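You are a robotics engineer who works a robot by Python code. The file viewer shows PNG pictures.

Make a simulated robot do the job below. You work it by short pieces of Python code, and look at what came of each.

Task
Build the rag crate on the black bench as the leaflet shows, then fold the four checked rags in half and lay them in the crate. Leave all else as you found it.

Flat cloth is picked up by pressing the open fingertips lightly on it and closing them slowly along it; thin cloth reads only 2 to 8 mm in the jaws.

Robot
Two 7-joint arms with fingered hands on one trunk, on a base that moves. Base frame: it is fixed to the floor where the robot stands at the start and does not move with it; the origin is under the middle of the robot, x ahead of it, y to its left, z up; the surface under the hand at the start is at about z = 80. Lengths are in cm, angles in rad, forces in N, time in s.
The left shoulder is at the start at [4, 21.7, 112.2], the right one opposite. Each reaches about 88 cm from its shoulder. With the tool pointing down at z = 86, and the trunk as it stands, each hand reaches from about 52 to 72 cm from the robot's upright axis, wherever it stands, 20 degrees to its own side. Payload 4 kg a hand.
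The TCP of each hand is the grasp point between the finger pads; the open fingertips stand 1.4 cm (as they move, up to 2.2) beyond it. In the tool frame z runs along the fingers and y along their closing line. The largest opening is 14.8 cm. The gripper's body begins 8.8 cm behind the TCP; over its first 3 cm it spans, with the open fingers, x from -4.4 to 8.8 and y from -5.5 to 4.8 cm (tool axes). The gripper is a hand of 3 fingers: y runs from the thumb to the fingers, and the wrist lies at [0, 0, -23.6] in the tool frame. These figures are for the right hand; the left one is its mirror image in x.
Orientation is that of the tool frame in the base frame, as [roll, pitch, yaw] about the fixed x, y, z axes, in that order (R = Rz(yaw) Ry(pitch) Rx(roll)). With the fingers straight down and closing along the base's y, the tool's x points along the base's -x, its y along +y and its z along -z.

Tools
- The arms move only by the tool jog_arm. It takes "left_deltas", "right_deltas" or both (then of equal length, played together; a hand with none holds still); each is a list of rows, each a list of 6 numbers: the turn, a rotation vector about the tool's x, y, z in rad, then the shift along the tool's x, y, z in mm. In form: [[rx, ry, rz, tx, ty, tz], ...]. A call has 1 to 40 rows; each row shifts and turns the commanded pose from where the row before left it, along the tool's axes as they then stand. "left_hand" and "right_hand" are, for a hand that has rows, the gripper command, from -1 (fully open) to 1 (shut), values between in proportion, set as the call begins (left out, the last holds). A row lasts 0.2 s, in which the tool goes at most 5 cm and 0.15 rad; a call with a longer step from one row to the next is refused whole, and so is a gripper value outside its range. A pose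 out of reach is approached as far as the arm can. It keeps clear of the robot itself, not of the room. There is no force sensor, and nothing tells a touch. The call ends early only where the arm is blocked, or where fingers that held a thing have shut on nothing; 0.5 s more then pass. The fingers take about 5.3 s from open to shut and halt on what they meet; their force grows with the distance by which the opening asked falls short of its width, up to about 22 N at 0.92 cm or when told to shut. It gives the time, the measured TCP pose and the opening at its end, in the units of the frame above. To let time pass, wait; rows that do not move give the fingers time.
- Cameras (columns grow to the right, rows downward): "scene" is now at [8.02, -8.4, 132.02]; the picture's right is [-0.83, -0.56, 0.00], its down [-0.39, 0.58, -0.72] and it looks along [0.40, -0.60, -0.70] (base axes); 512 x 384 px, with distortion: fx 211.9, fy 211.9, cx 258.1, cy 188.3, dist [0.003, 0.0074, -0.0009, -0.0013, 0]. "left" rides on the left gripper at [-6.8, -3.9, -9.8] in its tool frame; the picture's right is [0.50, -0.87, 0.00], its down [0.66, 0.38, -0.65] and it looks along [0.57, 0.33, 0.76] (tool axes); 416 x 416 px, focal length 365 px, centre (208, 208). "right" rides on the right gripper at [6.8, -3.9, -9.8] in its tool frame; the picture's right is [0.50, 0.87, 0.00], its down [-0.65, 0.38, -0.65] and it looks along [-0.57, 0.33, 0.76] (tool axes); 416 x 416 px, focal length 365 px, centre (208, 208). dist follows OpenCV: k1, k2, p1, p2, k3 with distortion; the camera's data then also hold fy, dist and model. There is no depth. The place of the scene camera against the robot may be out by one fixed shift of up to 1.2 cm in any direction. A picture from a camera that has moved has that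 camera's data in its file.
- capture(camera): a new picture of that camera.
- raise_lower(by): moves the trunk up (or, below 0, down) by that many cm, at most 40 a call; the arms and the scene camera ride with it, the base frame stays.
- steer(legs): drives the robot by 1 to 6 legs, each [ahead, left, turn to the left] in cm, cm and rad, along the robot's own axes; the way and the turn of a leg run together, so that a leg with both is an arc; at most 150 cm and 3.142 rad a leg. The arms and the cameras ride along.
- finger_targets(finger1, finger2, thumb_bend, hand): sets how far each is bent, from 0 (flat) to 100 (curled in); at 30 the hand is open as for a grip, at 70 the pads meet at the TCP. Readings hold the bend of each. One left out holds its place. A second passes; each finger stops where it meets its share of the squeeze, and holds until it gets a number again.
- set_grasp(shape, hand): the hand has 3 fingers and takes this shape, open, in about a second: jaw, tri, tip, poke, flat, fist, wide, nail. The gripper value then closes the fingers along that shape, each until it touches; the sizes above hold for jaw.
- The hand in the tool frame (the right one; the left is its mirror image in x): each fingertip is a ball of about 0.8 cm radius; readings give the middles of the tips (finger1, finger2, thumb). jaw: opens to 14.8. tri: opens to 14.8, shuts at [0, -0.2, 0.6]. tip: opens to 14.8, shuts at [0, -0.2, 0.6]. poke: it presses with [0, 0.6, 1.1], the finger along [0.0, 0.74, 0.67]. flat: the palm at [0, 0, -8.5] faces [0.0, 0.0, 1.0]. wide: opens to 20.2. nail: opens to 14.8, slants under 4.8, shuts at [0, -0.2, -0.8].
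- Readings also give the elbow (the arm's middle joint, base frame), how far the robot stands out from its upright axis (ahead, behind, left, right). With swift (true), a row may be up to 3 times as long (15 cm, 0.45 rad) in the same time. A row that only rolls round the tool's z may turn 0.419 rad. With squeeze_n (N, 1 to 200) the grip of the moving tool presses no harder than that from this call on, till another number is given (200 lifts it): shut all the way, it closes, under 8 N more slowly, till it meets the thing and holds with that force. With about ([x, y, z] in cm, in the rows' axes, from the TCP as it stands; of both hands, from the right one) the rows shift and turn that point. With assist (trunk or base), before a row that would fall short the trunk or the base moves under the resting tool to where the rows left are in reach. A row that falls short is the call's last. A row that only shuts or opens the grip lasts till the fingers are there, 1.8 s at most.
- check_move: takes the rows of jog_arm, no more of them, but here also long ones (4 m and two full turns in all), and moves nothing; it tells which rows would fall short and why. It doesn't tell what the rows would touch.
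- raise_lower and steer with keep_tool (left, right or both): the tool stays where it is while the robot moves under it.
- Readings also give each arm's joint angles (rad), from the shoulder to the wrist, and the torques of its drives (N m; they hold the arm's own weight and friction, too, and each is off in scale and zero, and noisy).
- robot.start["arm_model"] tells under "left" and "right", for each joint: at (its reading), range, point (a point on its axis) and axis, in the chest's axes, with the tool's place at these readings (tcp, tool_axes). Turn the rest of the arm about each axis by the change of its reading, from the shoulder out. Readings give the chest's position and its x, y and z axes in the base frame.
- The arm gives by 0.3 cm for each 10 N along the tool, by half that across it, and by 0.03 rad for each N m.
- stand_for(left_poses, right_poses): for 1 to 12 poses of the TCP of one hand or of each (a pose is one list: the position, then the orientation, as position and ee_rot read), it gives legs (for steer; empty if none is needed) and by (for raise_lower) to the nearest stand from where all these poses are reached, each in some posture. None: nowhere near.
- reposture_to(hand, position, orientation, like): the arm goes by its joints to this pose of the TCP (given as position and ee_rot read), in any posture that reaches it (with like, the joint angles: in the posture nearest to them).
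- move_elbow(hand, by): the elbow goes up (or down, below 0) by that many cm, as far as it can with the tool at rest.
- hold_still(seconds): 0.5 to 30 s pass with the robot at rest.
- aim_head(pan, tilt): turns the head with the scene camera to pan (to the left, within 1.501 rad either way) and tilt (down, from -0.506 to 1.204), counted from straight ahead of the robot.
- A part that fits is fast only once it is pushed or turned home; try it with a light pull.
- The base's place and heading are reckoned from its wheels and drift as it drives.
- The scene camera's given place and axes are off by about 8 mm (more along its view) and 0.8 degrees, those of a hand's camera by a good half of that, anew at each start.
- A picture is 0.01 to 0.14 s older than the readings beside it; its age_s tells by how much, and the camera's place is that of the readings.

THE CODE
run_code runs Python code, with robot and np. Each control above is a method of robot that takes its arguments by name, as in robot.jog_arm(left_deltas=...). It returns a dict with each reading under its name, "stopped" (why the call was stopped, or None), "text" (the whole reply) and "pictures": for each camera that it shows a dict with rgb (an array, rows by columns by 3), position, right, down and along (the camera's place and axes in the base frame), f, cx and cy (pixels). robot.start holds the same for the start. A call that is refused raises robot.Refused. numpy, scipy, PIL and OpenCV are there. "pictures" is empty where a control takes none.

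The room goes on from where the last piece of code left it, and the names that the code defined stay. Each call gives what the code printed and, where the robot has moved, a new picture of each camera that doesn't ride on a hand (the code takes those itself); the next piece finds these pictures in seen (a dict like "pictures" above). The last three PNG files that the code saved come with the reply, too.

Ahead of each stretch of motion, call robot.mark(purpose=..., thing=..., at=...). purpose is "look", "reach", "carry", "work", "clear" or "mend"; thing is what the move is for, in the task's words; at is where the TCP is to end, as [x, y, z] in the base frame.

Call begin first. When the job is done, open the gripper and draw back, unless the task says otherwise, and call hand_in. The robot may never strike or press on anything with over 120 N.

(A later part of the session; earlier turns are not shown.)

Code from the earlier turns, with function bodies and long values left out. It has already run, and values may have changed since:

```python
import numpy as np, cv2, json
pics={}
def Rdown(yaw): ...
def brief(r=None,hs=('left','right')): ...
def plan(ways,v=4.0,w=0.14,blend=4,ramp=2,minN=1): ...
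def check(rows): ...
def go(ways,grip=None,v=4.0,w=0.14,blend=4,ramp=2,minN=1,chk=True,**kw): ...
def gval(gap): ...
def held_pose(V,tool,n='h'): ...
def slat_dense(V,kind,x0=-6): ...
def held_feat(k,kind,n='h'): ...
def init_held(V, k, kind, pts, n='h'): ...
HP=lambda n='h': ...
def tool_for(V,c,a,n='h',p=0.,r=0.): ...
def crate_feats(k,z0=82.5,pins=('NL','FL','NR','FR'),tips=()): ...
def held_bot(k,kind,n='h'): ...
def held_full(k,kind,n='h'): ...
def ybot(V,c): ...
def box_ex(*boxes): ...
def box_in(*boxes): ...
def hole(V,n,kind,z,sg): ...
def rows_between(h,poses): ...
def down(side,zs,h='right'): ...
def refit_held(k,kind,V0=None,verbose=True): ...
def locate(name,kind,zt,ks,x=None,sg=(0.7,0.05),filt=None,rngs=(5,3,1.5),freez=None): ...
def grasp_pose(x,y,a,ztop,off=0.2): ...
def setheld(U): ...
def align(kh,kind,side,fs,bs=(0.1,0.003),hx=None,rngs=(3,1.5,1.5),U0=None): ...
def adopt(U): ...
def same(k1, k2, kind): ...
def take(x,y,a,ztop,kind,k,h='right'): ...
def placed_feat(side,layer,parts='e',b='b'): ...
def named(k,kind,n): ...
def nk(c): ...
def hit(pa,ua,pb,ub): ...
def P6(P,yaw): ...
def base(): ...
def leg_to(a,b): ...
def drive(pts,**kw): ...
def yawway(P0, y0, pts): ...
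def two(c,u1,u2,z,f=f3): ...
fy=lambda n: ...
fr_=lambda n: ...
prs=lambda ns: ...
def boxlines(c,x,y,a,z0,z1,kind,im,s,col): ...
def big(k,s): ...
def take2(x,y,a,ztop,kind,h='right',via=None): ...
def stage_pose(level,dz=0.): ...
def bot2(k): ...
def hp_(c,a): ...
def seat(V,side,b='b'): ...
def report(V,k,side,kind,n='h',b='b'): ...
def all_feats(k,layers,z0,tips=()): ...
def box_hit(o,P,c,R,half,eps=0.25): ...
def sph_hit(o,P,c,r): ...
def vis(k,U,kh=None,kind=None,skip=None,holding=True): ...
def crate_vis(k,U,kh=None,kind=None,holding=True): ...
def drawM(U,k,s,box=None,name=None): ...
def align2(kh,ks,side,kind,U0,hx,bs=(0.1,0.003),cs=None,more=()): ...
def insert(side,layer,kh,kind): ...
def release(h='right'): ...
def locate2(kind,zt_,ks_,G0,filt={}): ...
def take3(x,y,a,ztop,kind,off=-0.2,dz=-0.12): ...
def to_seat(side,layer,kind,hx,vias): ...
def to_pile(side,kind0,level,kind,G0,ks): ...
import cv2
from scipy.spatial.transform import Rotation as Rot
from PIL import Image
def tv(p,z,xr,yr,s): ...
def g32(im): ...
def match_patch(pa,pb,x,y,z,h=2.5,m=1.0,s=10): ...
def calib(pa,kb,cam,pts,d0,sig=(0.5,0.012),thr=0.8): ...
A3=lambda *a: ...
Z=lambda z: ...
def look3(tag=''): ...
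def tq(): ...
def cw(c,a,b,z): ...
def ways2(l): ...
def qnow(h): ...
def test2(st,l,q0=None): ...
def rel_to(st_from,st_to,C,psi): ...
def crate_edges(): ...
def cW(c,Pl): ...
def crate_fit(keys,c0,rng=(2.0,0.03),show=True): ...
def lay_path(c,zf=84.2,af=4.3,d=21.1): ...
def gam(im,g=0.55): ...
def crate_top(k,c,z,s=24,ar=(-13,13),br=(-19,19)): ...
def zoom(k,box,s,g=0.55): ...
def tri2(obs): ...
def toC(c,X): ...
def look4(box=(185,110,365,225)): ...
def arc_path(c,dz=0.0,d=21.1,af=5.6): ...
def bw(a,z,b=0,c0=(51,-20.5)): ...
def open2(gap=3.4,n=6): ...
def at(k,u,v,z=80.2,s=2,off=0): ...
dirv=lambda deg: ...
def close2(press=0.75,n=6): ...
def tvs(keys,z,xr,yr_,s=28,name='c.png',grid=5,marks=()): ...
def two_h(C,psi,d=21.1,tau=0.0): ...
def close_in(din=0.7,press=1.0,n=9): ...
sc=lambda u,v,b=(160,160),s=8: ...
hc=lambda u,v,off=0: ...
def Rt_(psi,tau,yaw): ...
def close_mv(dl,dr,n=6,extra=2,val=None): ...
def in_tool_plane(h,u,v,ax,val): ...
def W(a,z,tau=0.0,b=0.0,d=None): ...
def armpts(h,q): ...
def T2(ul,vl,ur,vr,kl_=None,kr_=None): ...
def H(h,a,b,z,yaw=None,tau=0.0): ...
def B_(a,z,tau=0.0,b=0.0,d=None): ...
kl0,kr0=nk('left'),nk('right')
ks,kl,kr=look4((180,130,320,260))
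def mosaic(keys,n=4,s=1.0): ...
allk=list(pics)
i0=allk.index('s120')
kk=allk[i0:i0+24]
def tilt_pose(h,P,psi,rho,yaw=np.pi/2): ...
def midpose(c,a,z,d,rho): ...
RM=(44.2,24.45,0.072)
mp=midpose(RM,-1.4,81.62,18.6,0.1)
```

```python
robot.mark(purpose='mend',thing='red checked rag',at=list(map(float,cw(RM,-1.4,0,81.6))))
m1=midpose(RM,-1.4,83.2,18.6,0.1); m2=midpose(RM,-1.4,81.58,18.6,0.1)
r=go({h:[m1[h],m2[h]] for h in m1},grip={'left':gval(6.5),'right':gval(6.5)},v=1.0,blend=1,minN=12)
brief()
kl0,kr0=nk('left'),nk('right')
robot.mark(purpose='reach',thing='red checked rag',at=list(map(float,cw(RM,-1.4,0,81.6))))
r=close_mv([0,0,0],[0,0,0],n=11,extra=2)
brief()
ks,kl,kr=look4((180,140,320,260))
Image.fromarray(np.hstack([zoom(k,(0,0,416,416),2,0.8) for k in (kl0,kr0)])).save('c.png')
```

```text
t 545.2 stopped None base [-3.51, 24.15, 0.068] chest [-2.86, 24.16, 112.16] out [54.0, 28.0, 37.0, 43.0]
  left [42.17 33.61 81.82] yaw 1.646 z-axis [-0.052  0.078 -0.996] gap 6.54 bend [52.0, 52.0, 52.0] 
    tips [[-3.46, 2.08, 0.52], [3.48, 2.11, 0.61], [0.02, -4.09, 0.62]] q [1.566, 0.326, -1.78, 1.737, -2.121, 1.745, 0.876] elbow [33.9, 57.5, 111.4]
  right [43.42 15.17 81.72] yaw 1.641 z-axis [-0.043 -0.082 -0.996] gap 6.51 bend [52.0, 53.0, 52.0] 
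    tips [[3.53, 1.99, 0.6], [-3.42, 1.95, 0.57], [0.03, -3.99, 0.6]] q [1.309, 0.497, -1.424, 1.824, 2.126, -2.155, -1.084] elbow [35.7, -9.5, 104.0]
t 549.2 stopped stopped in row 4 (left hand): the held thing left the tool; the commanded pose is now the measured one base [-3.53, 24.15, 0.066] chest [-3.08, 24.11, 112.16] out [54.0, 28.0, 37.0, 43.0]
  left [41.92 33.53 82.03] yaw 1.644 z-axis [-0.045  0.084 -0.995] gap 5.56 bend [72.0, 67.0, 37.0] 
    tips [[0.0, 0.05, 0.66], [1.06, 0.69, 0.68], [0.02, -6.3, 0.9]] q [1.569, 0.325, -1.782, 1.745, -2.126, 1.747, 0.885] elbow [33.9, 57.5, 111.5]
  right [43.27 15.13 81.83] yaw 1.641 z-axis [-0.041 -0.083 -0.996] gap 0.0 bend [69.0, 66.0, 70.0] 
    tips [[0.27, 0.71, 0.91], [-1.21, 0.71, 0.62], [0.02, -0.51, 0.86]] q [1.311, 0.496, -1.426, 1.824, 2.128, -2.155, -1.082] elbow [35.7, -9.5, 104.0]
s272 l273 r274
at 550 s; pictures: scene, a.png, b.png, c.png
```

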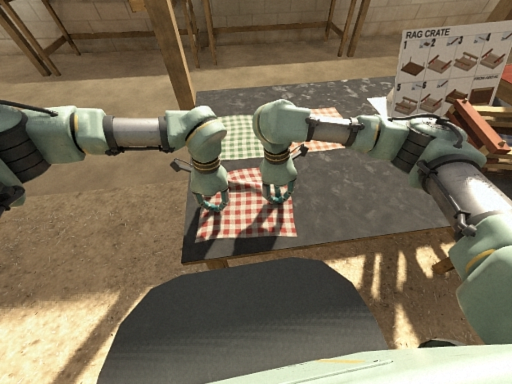

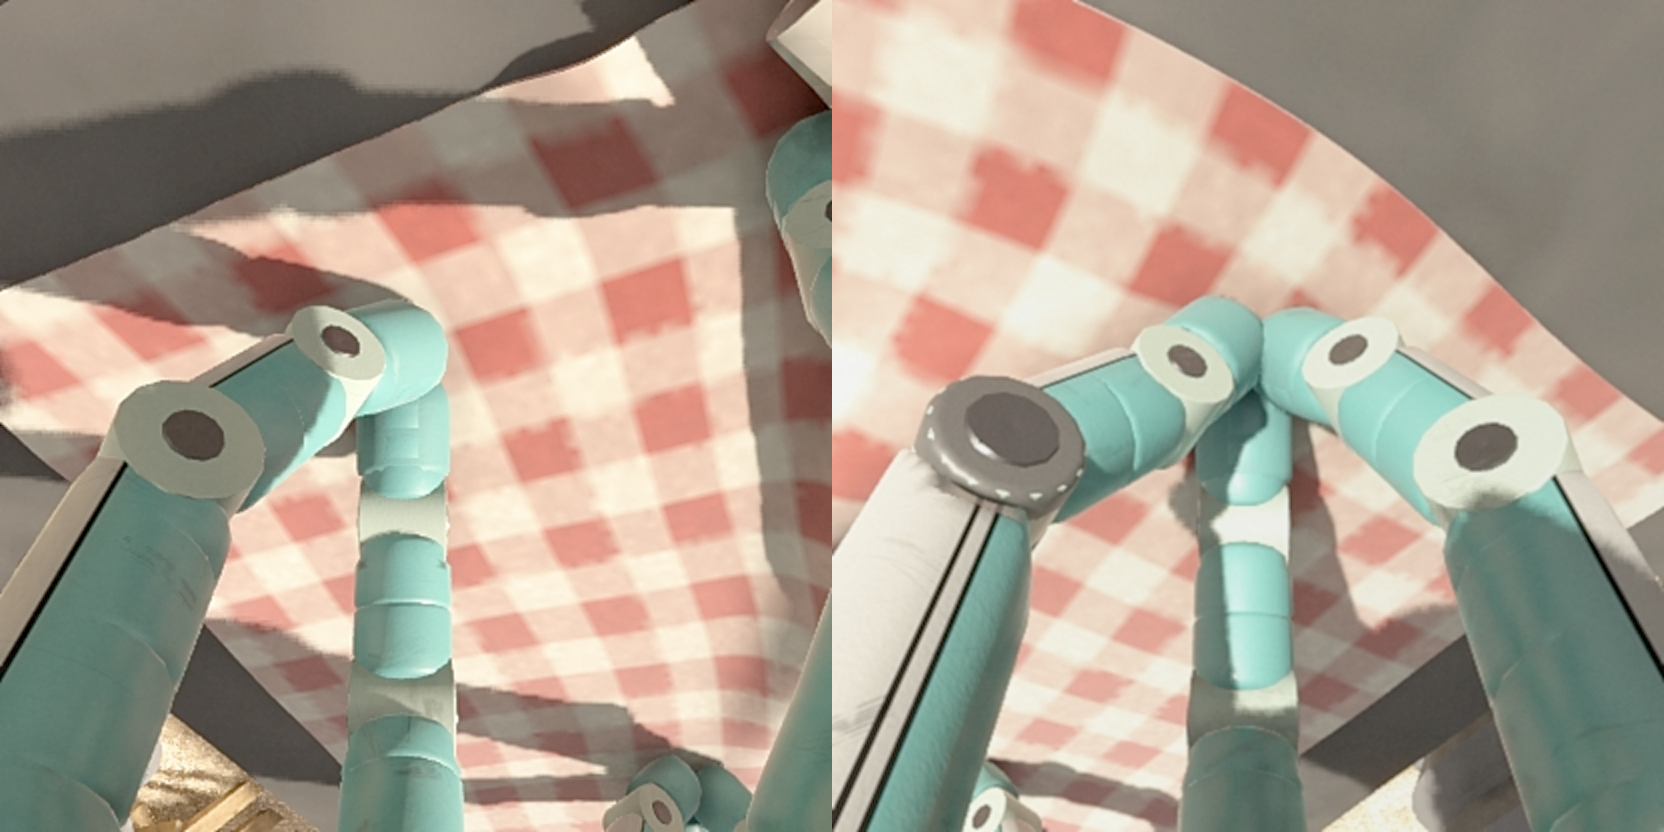

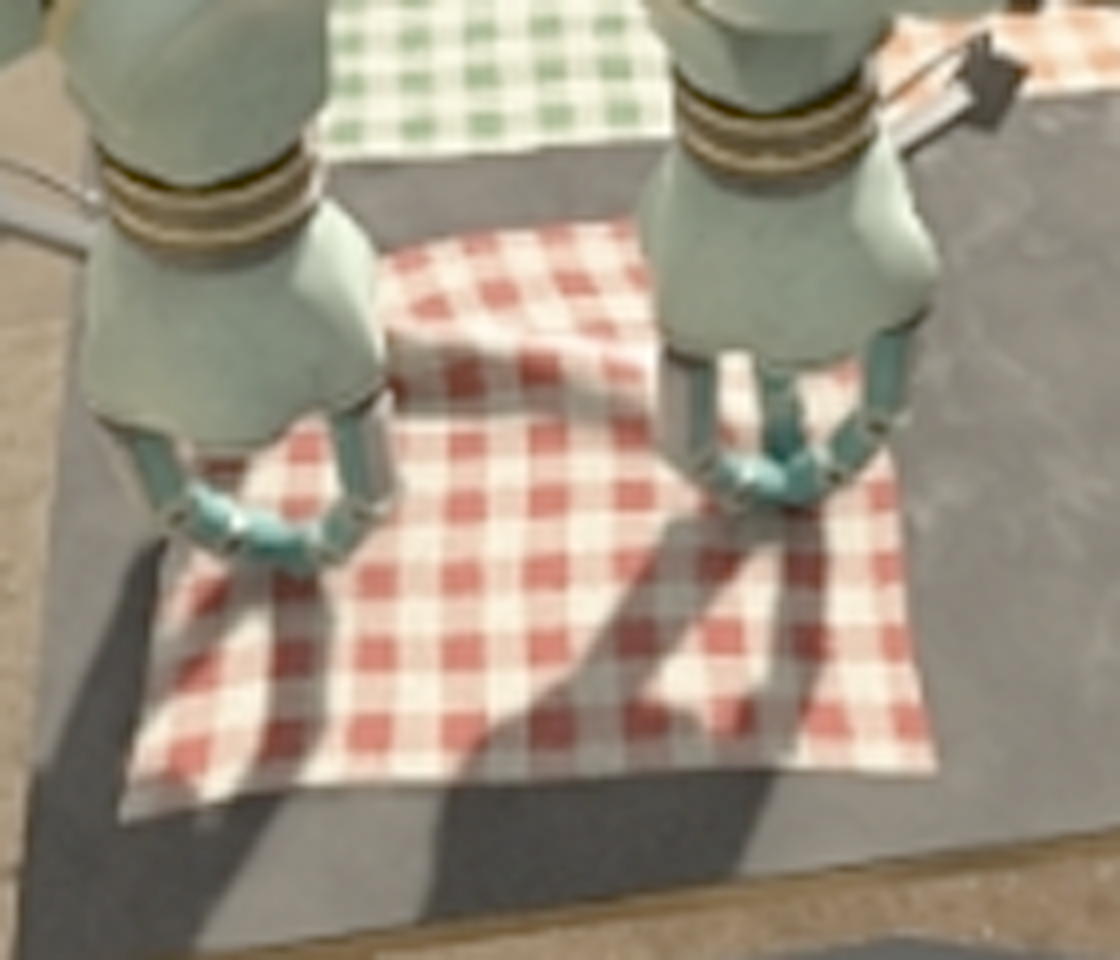

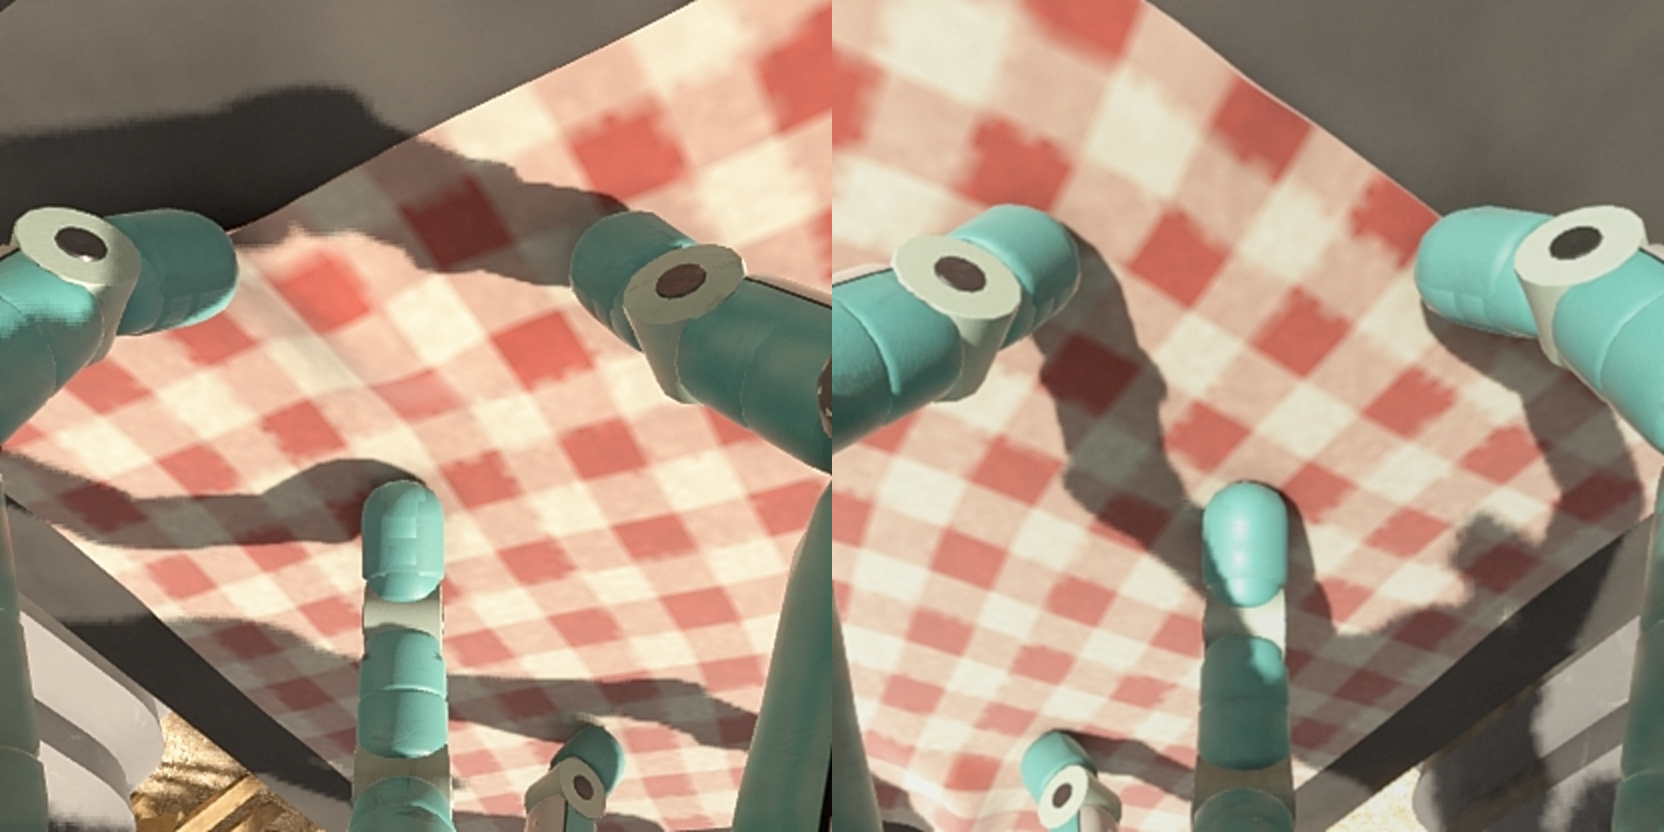

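```python
tvs(['s259',ks],80.2,(26,62),(7,42),s=22)
print(r['text'][:1500])
i0=allk.index('s152'); kk=[k for k in allk[i0:allk.index('s218')]]
print(kk)
```

```text
time: 549.2
left_position: [41.92, 33.53, 82.03]
left_ee_rot: [3.103, 0.087, -1.498]
left_finger_gap: 5.56
left_shape: jaw
left_bend: [72.0, 67.0, 37.0]
left_fingertips: [[0.0, 0.05, 0.66], [1.06, 0.69, 0.68], [0.02, -6.3, 0.9]]
left_joint angles: [1.569, 0.325, -1.782, 1.745, -2.126, 1.747, 0.885]
left_joint torques: [14.51, -2.48, 2.6, -0.95, -0.59, -0.66, -0.13]
left_elbow: [33.9, 57.5, 111.5]
right_position: [43.27, 15.13, 81.83]
right_ee_rot: [3.095, -0.08, -1.501]
right_finger_gap: 0.0
right_shape: jaw
right_bend: [69.0, 66.0, 70.0]
right_fingertips: [[0.27, 0.71, 0.91], [-1.21, 0.71, 0.62], [0.02, -0.51, 0.86]]
right_joint angles: [1.311, 0.496, -1.426, 1.824, 2.128, -2.155, -1.082]
right_joint torques: [21.45, 0.19, 8.36, 2.34, -0.2, -0.18, -0.07]
right_elbow: [35.7, -9.5, 104.0]
left joints allow a turn about the tool's z of: [4.014, -2.618]
right joints allow a turn about the tool's z of: [4.712, -2.269]
trunk travel left (down, up): [-29.3, 21.3]
robot x, y, heading: [-3.53, 24.15, 0.066]
stands out: [54.0, 28.0, 37.0, 43.0]
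chest position: [-3.08, 24.11, 112.16]
chest axes: [[0.9974, 0.0723, -0.0022], [-0.0723, 0.9974, 0.0005], [0.0022, -0.0004, 1.0]]
head pan, tilt: [-0.148, 0.901]
stopped in row 4 (left hand): the held thing left the tool; the commanded pose is now the measured one
['s152', 'l153', 'r154', 's155', 'l156', 'r157', 's158', 'l159', 'r160', 's161', 'l162', 'r163', 's164', 'l165', 'r166', 'r167', 's168', 'l169', 'r170', 's171', 'l172', 'r173', 's174', 'l175', 'r176', 's177', 'l178', 'r179', 's180', 'l181', 'r182', 's183', 'l184', 'r185', 's186', 'l187', 'r188', 's189', 'l190', 'r191', 's192', 'l193', 'r194', 's195', 'l196', 'r197', 's198', 'l199', 'r200', 's201', 'l202', 'r203', 'l204', 'r205', 's206', 'l207', 'r208', 's209', 'l210', 'r211', 's212', 'l213', 'r214', 's215', 'l216', 'r217']
at 550 s; pictures: c.png
```

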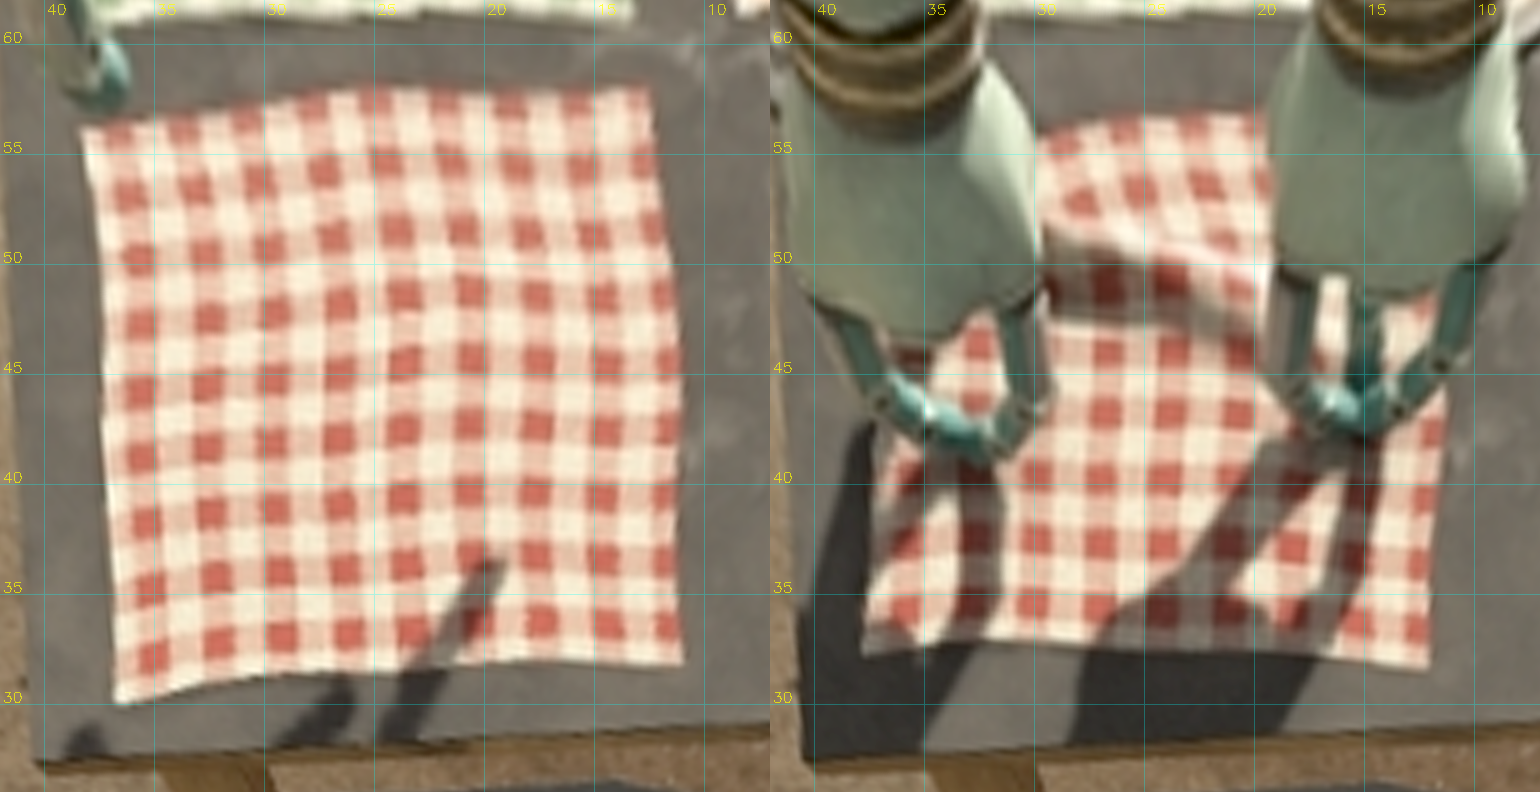

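```python
i0=allk.index('s183'); kk=[k for k in allk[i0:allk.index('s218')] if k not in('l204','r205')]
Image.fromarray(mosaic(kk[:12],3)).resize((1000,1333)).save('a.png'); Image.fromarray(mosaic(kk[12:24],3)).resize((1000,1333)).save('b.png'); Image.fromarray(mosaic(kk[24:],3)).save('c.png')
```

```text
at 550 s; pictures: a.png, b.png, c.png
```

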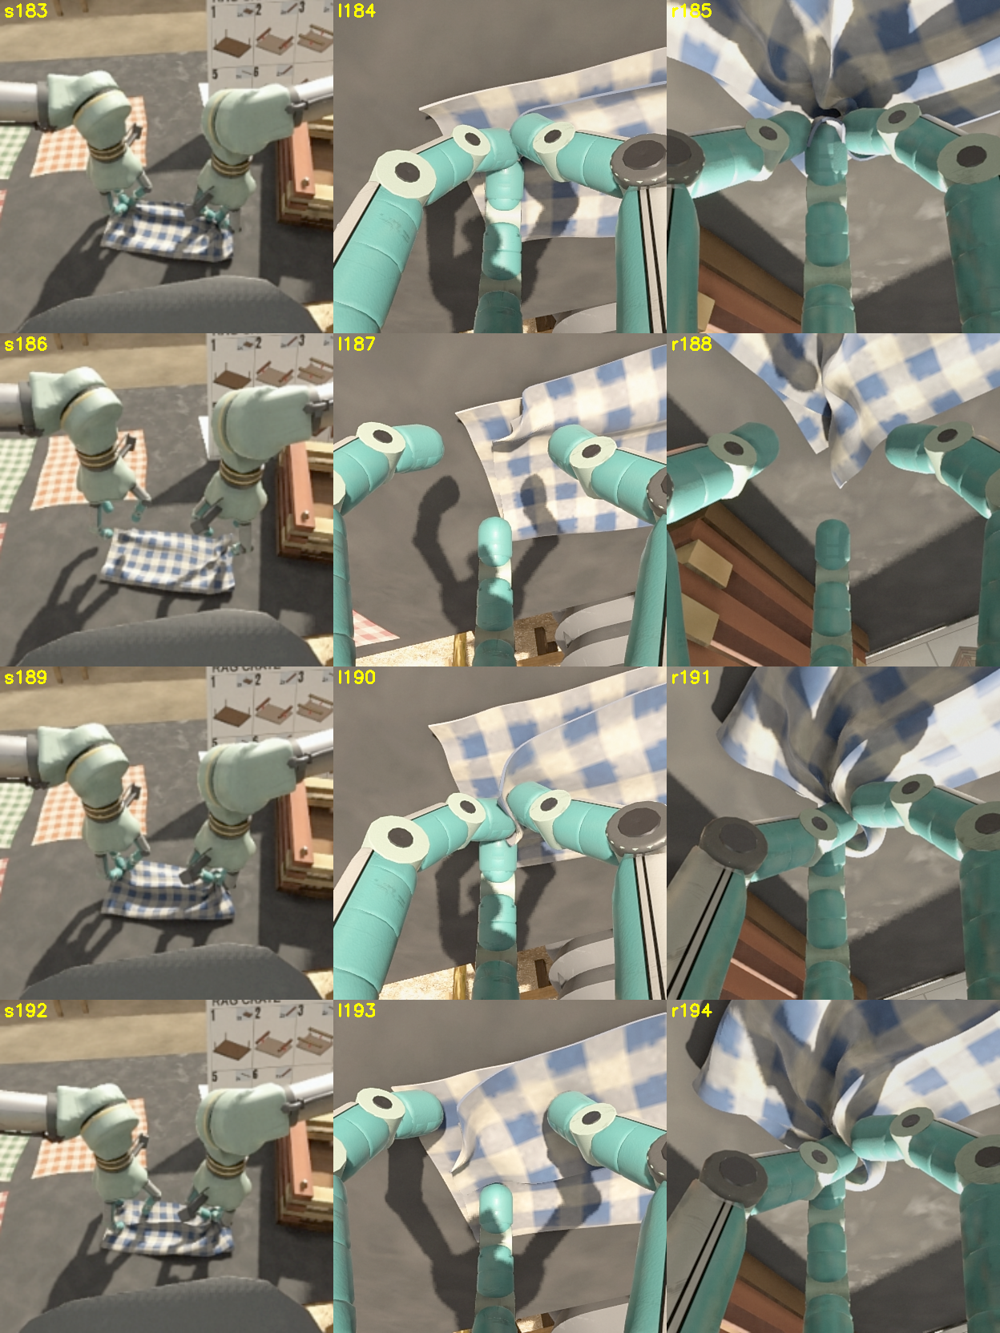

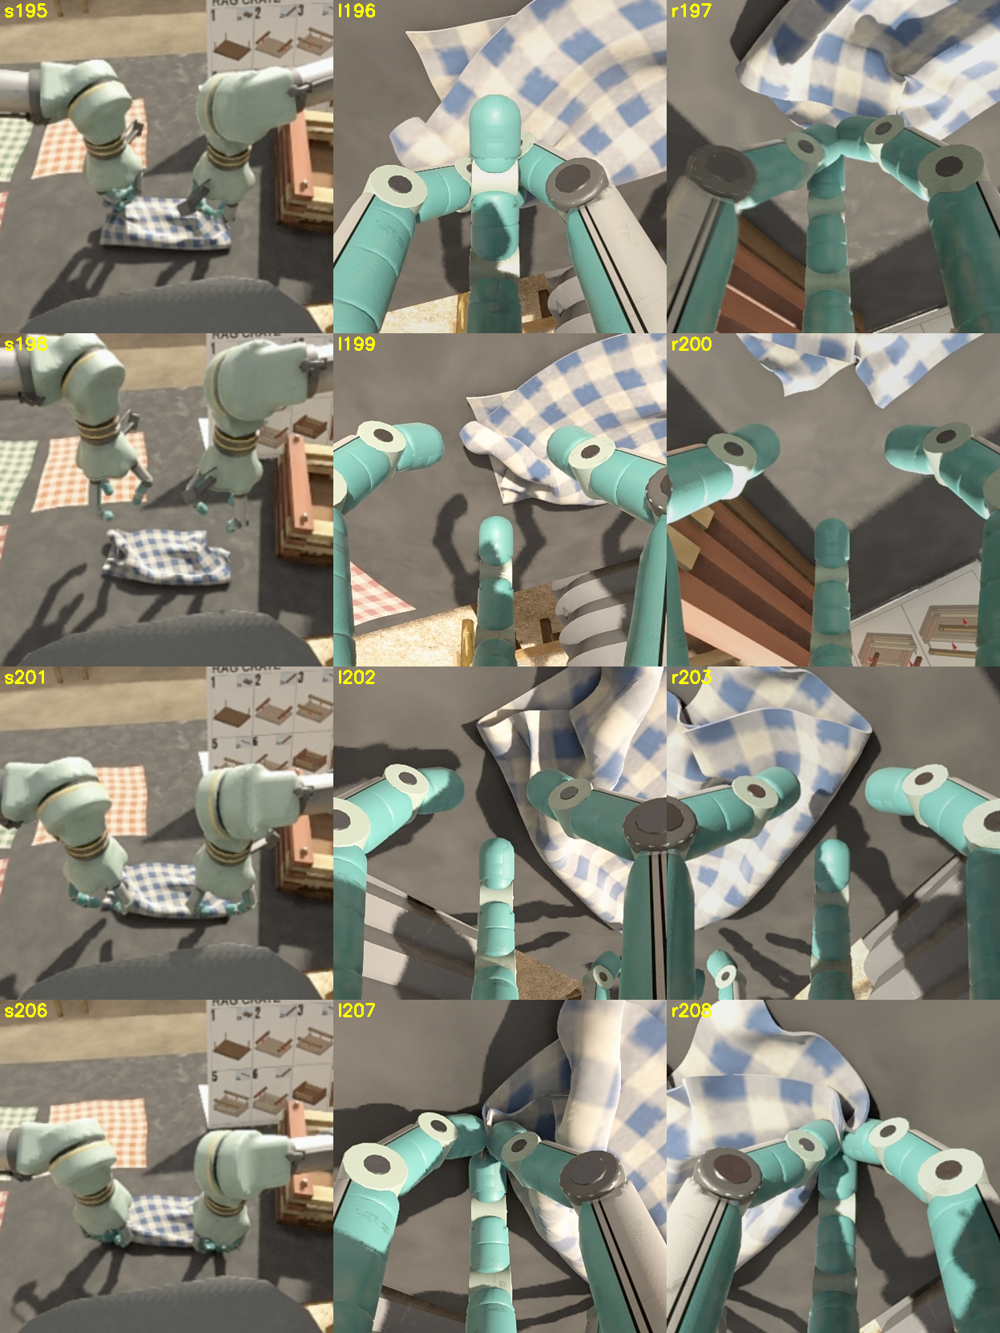

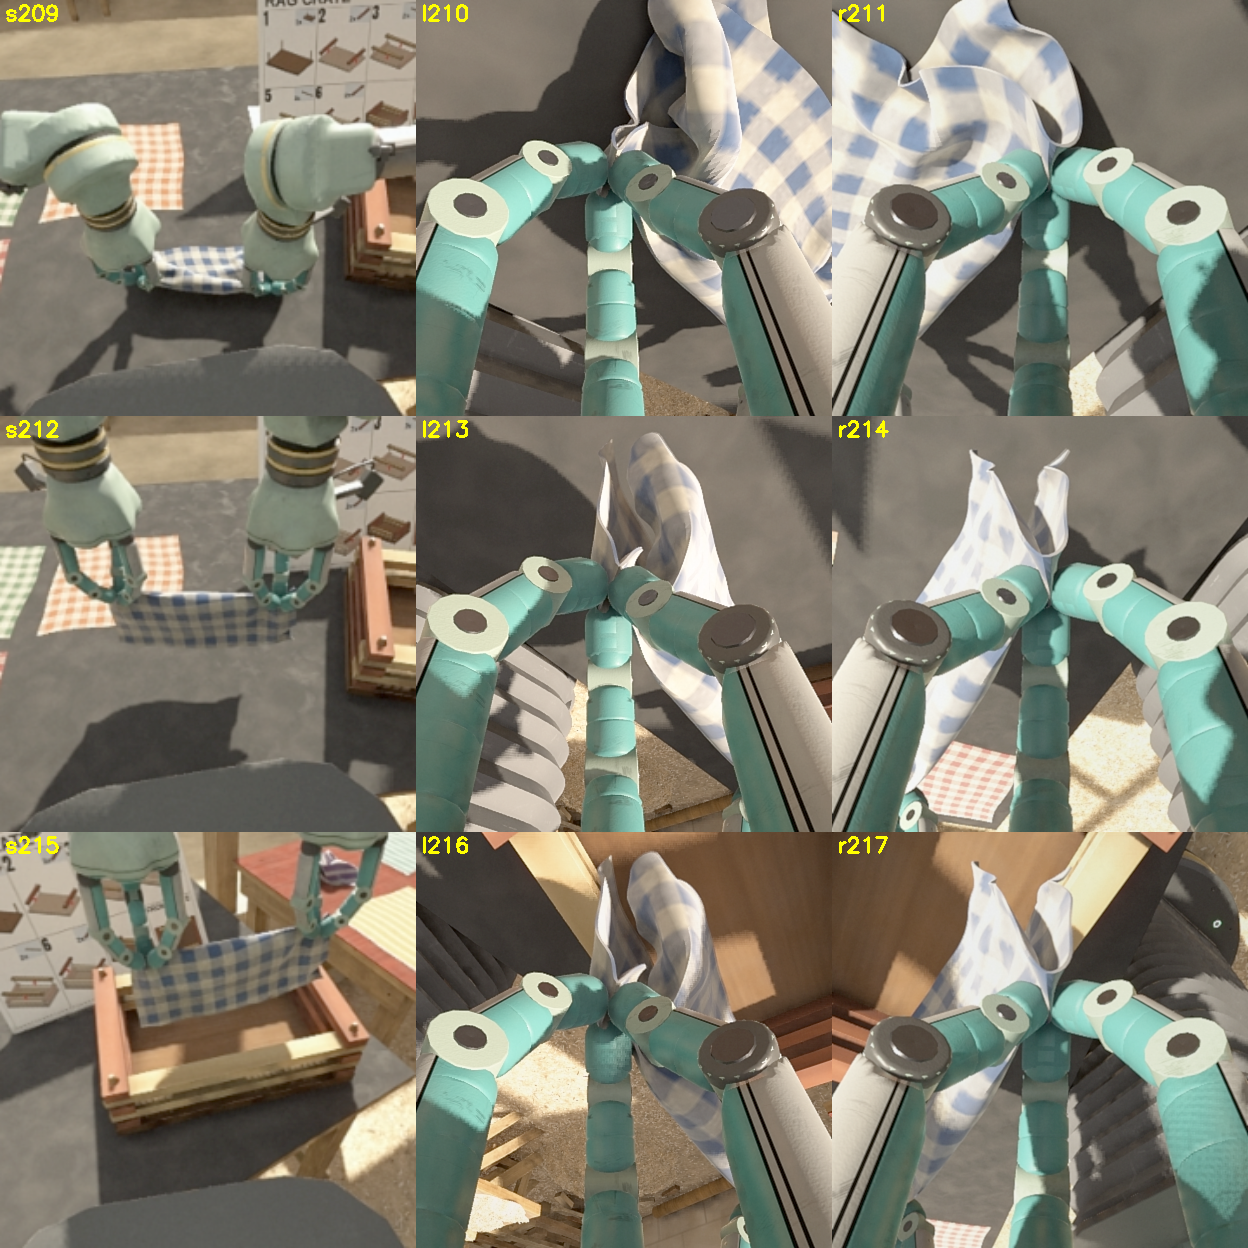

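```python
i0=allk.index('s152'); kk=[k for k in allk[i0:allk.index('s183')] if k not in('r167',)]
Image.fromarray(mosaic(kk[:12],3)).resize((1000,1333)).save('a.png'); Image.fromarray(mosaic(kk[12:21],3)).save('b.png'); Image.fromarray(mosaic(kk[21:],3)).save('c.png')
```

```text
at 550 s; pictures: a.png, b.png, c.png
```

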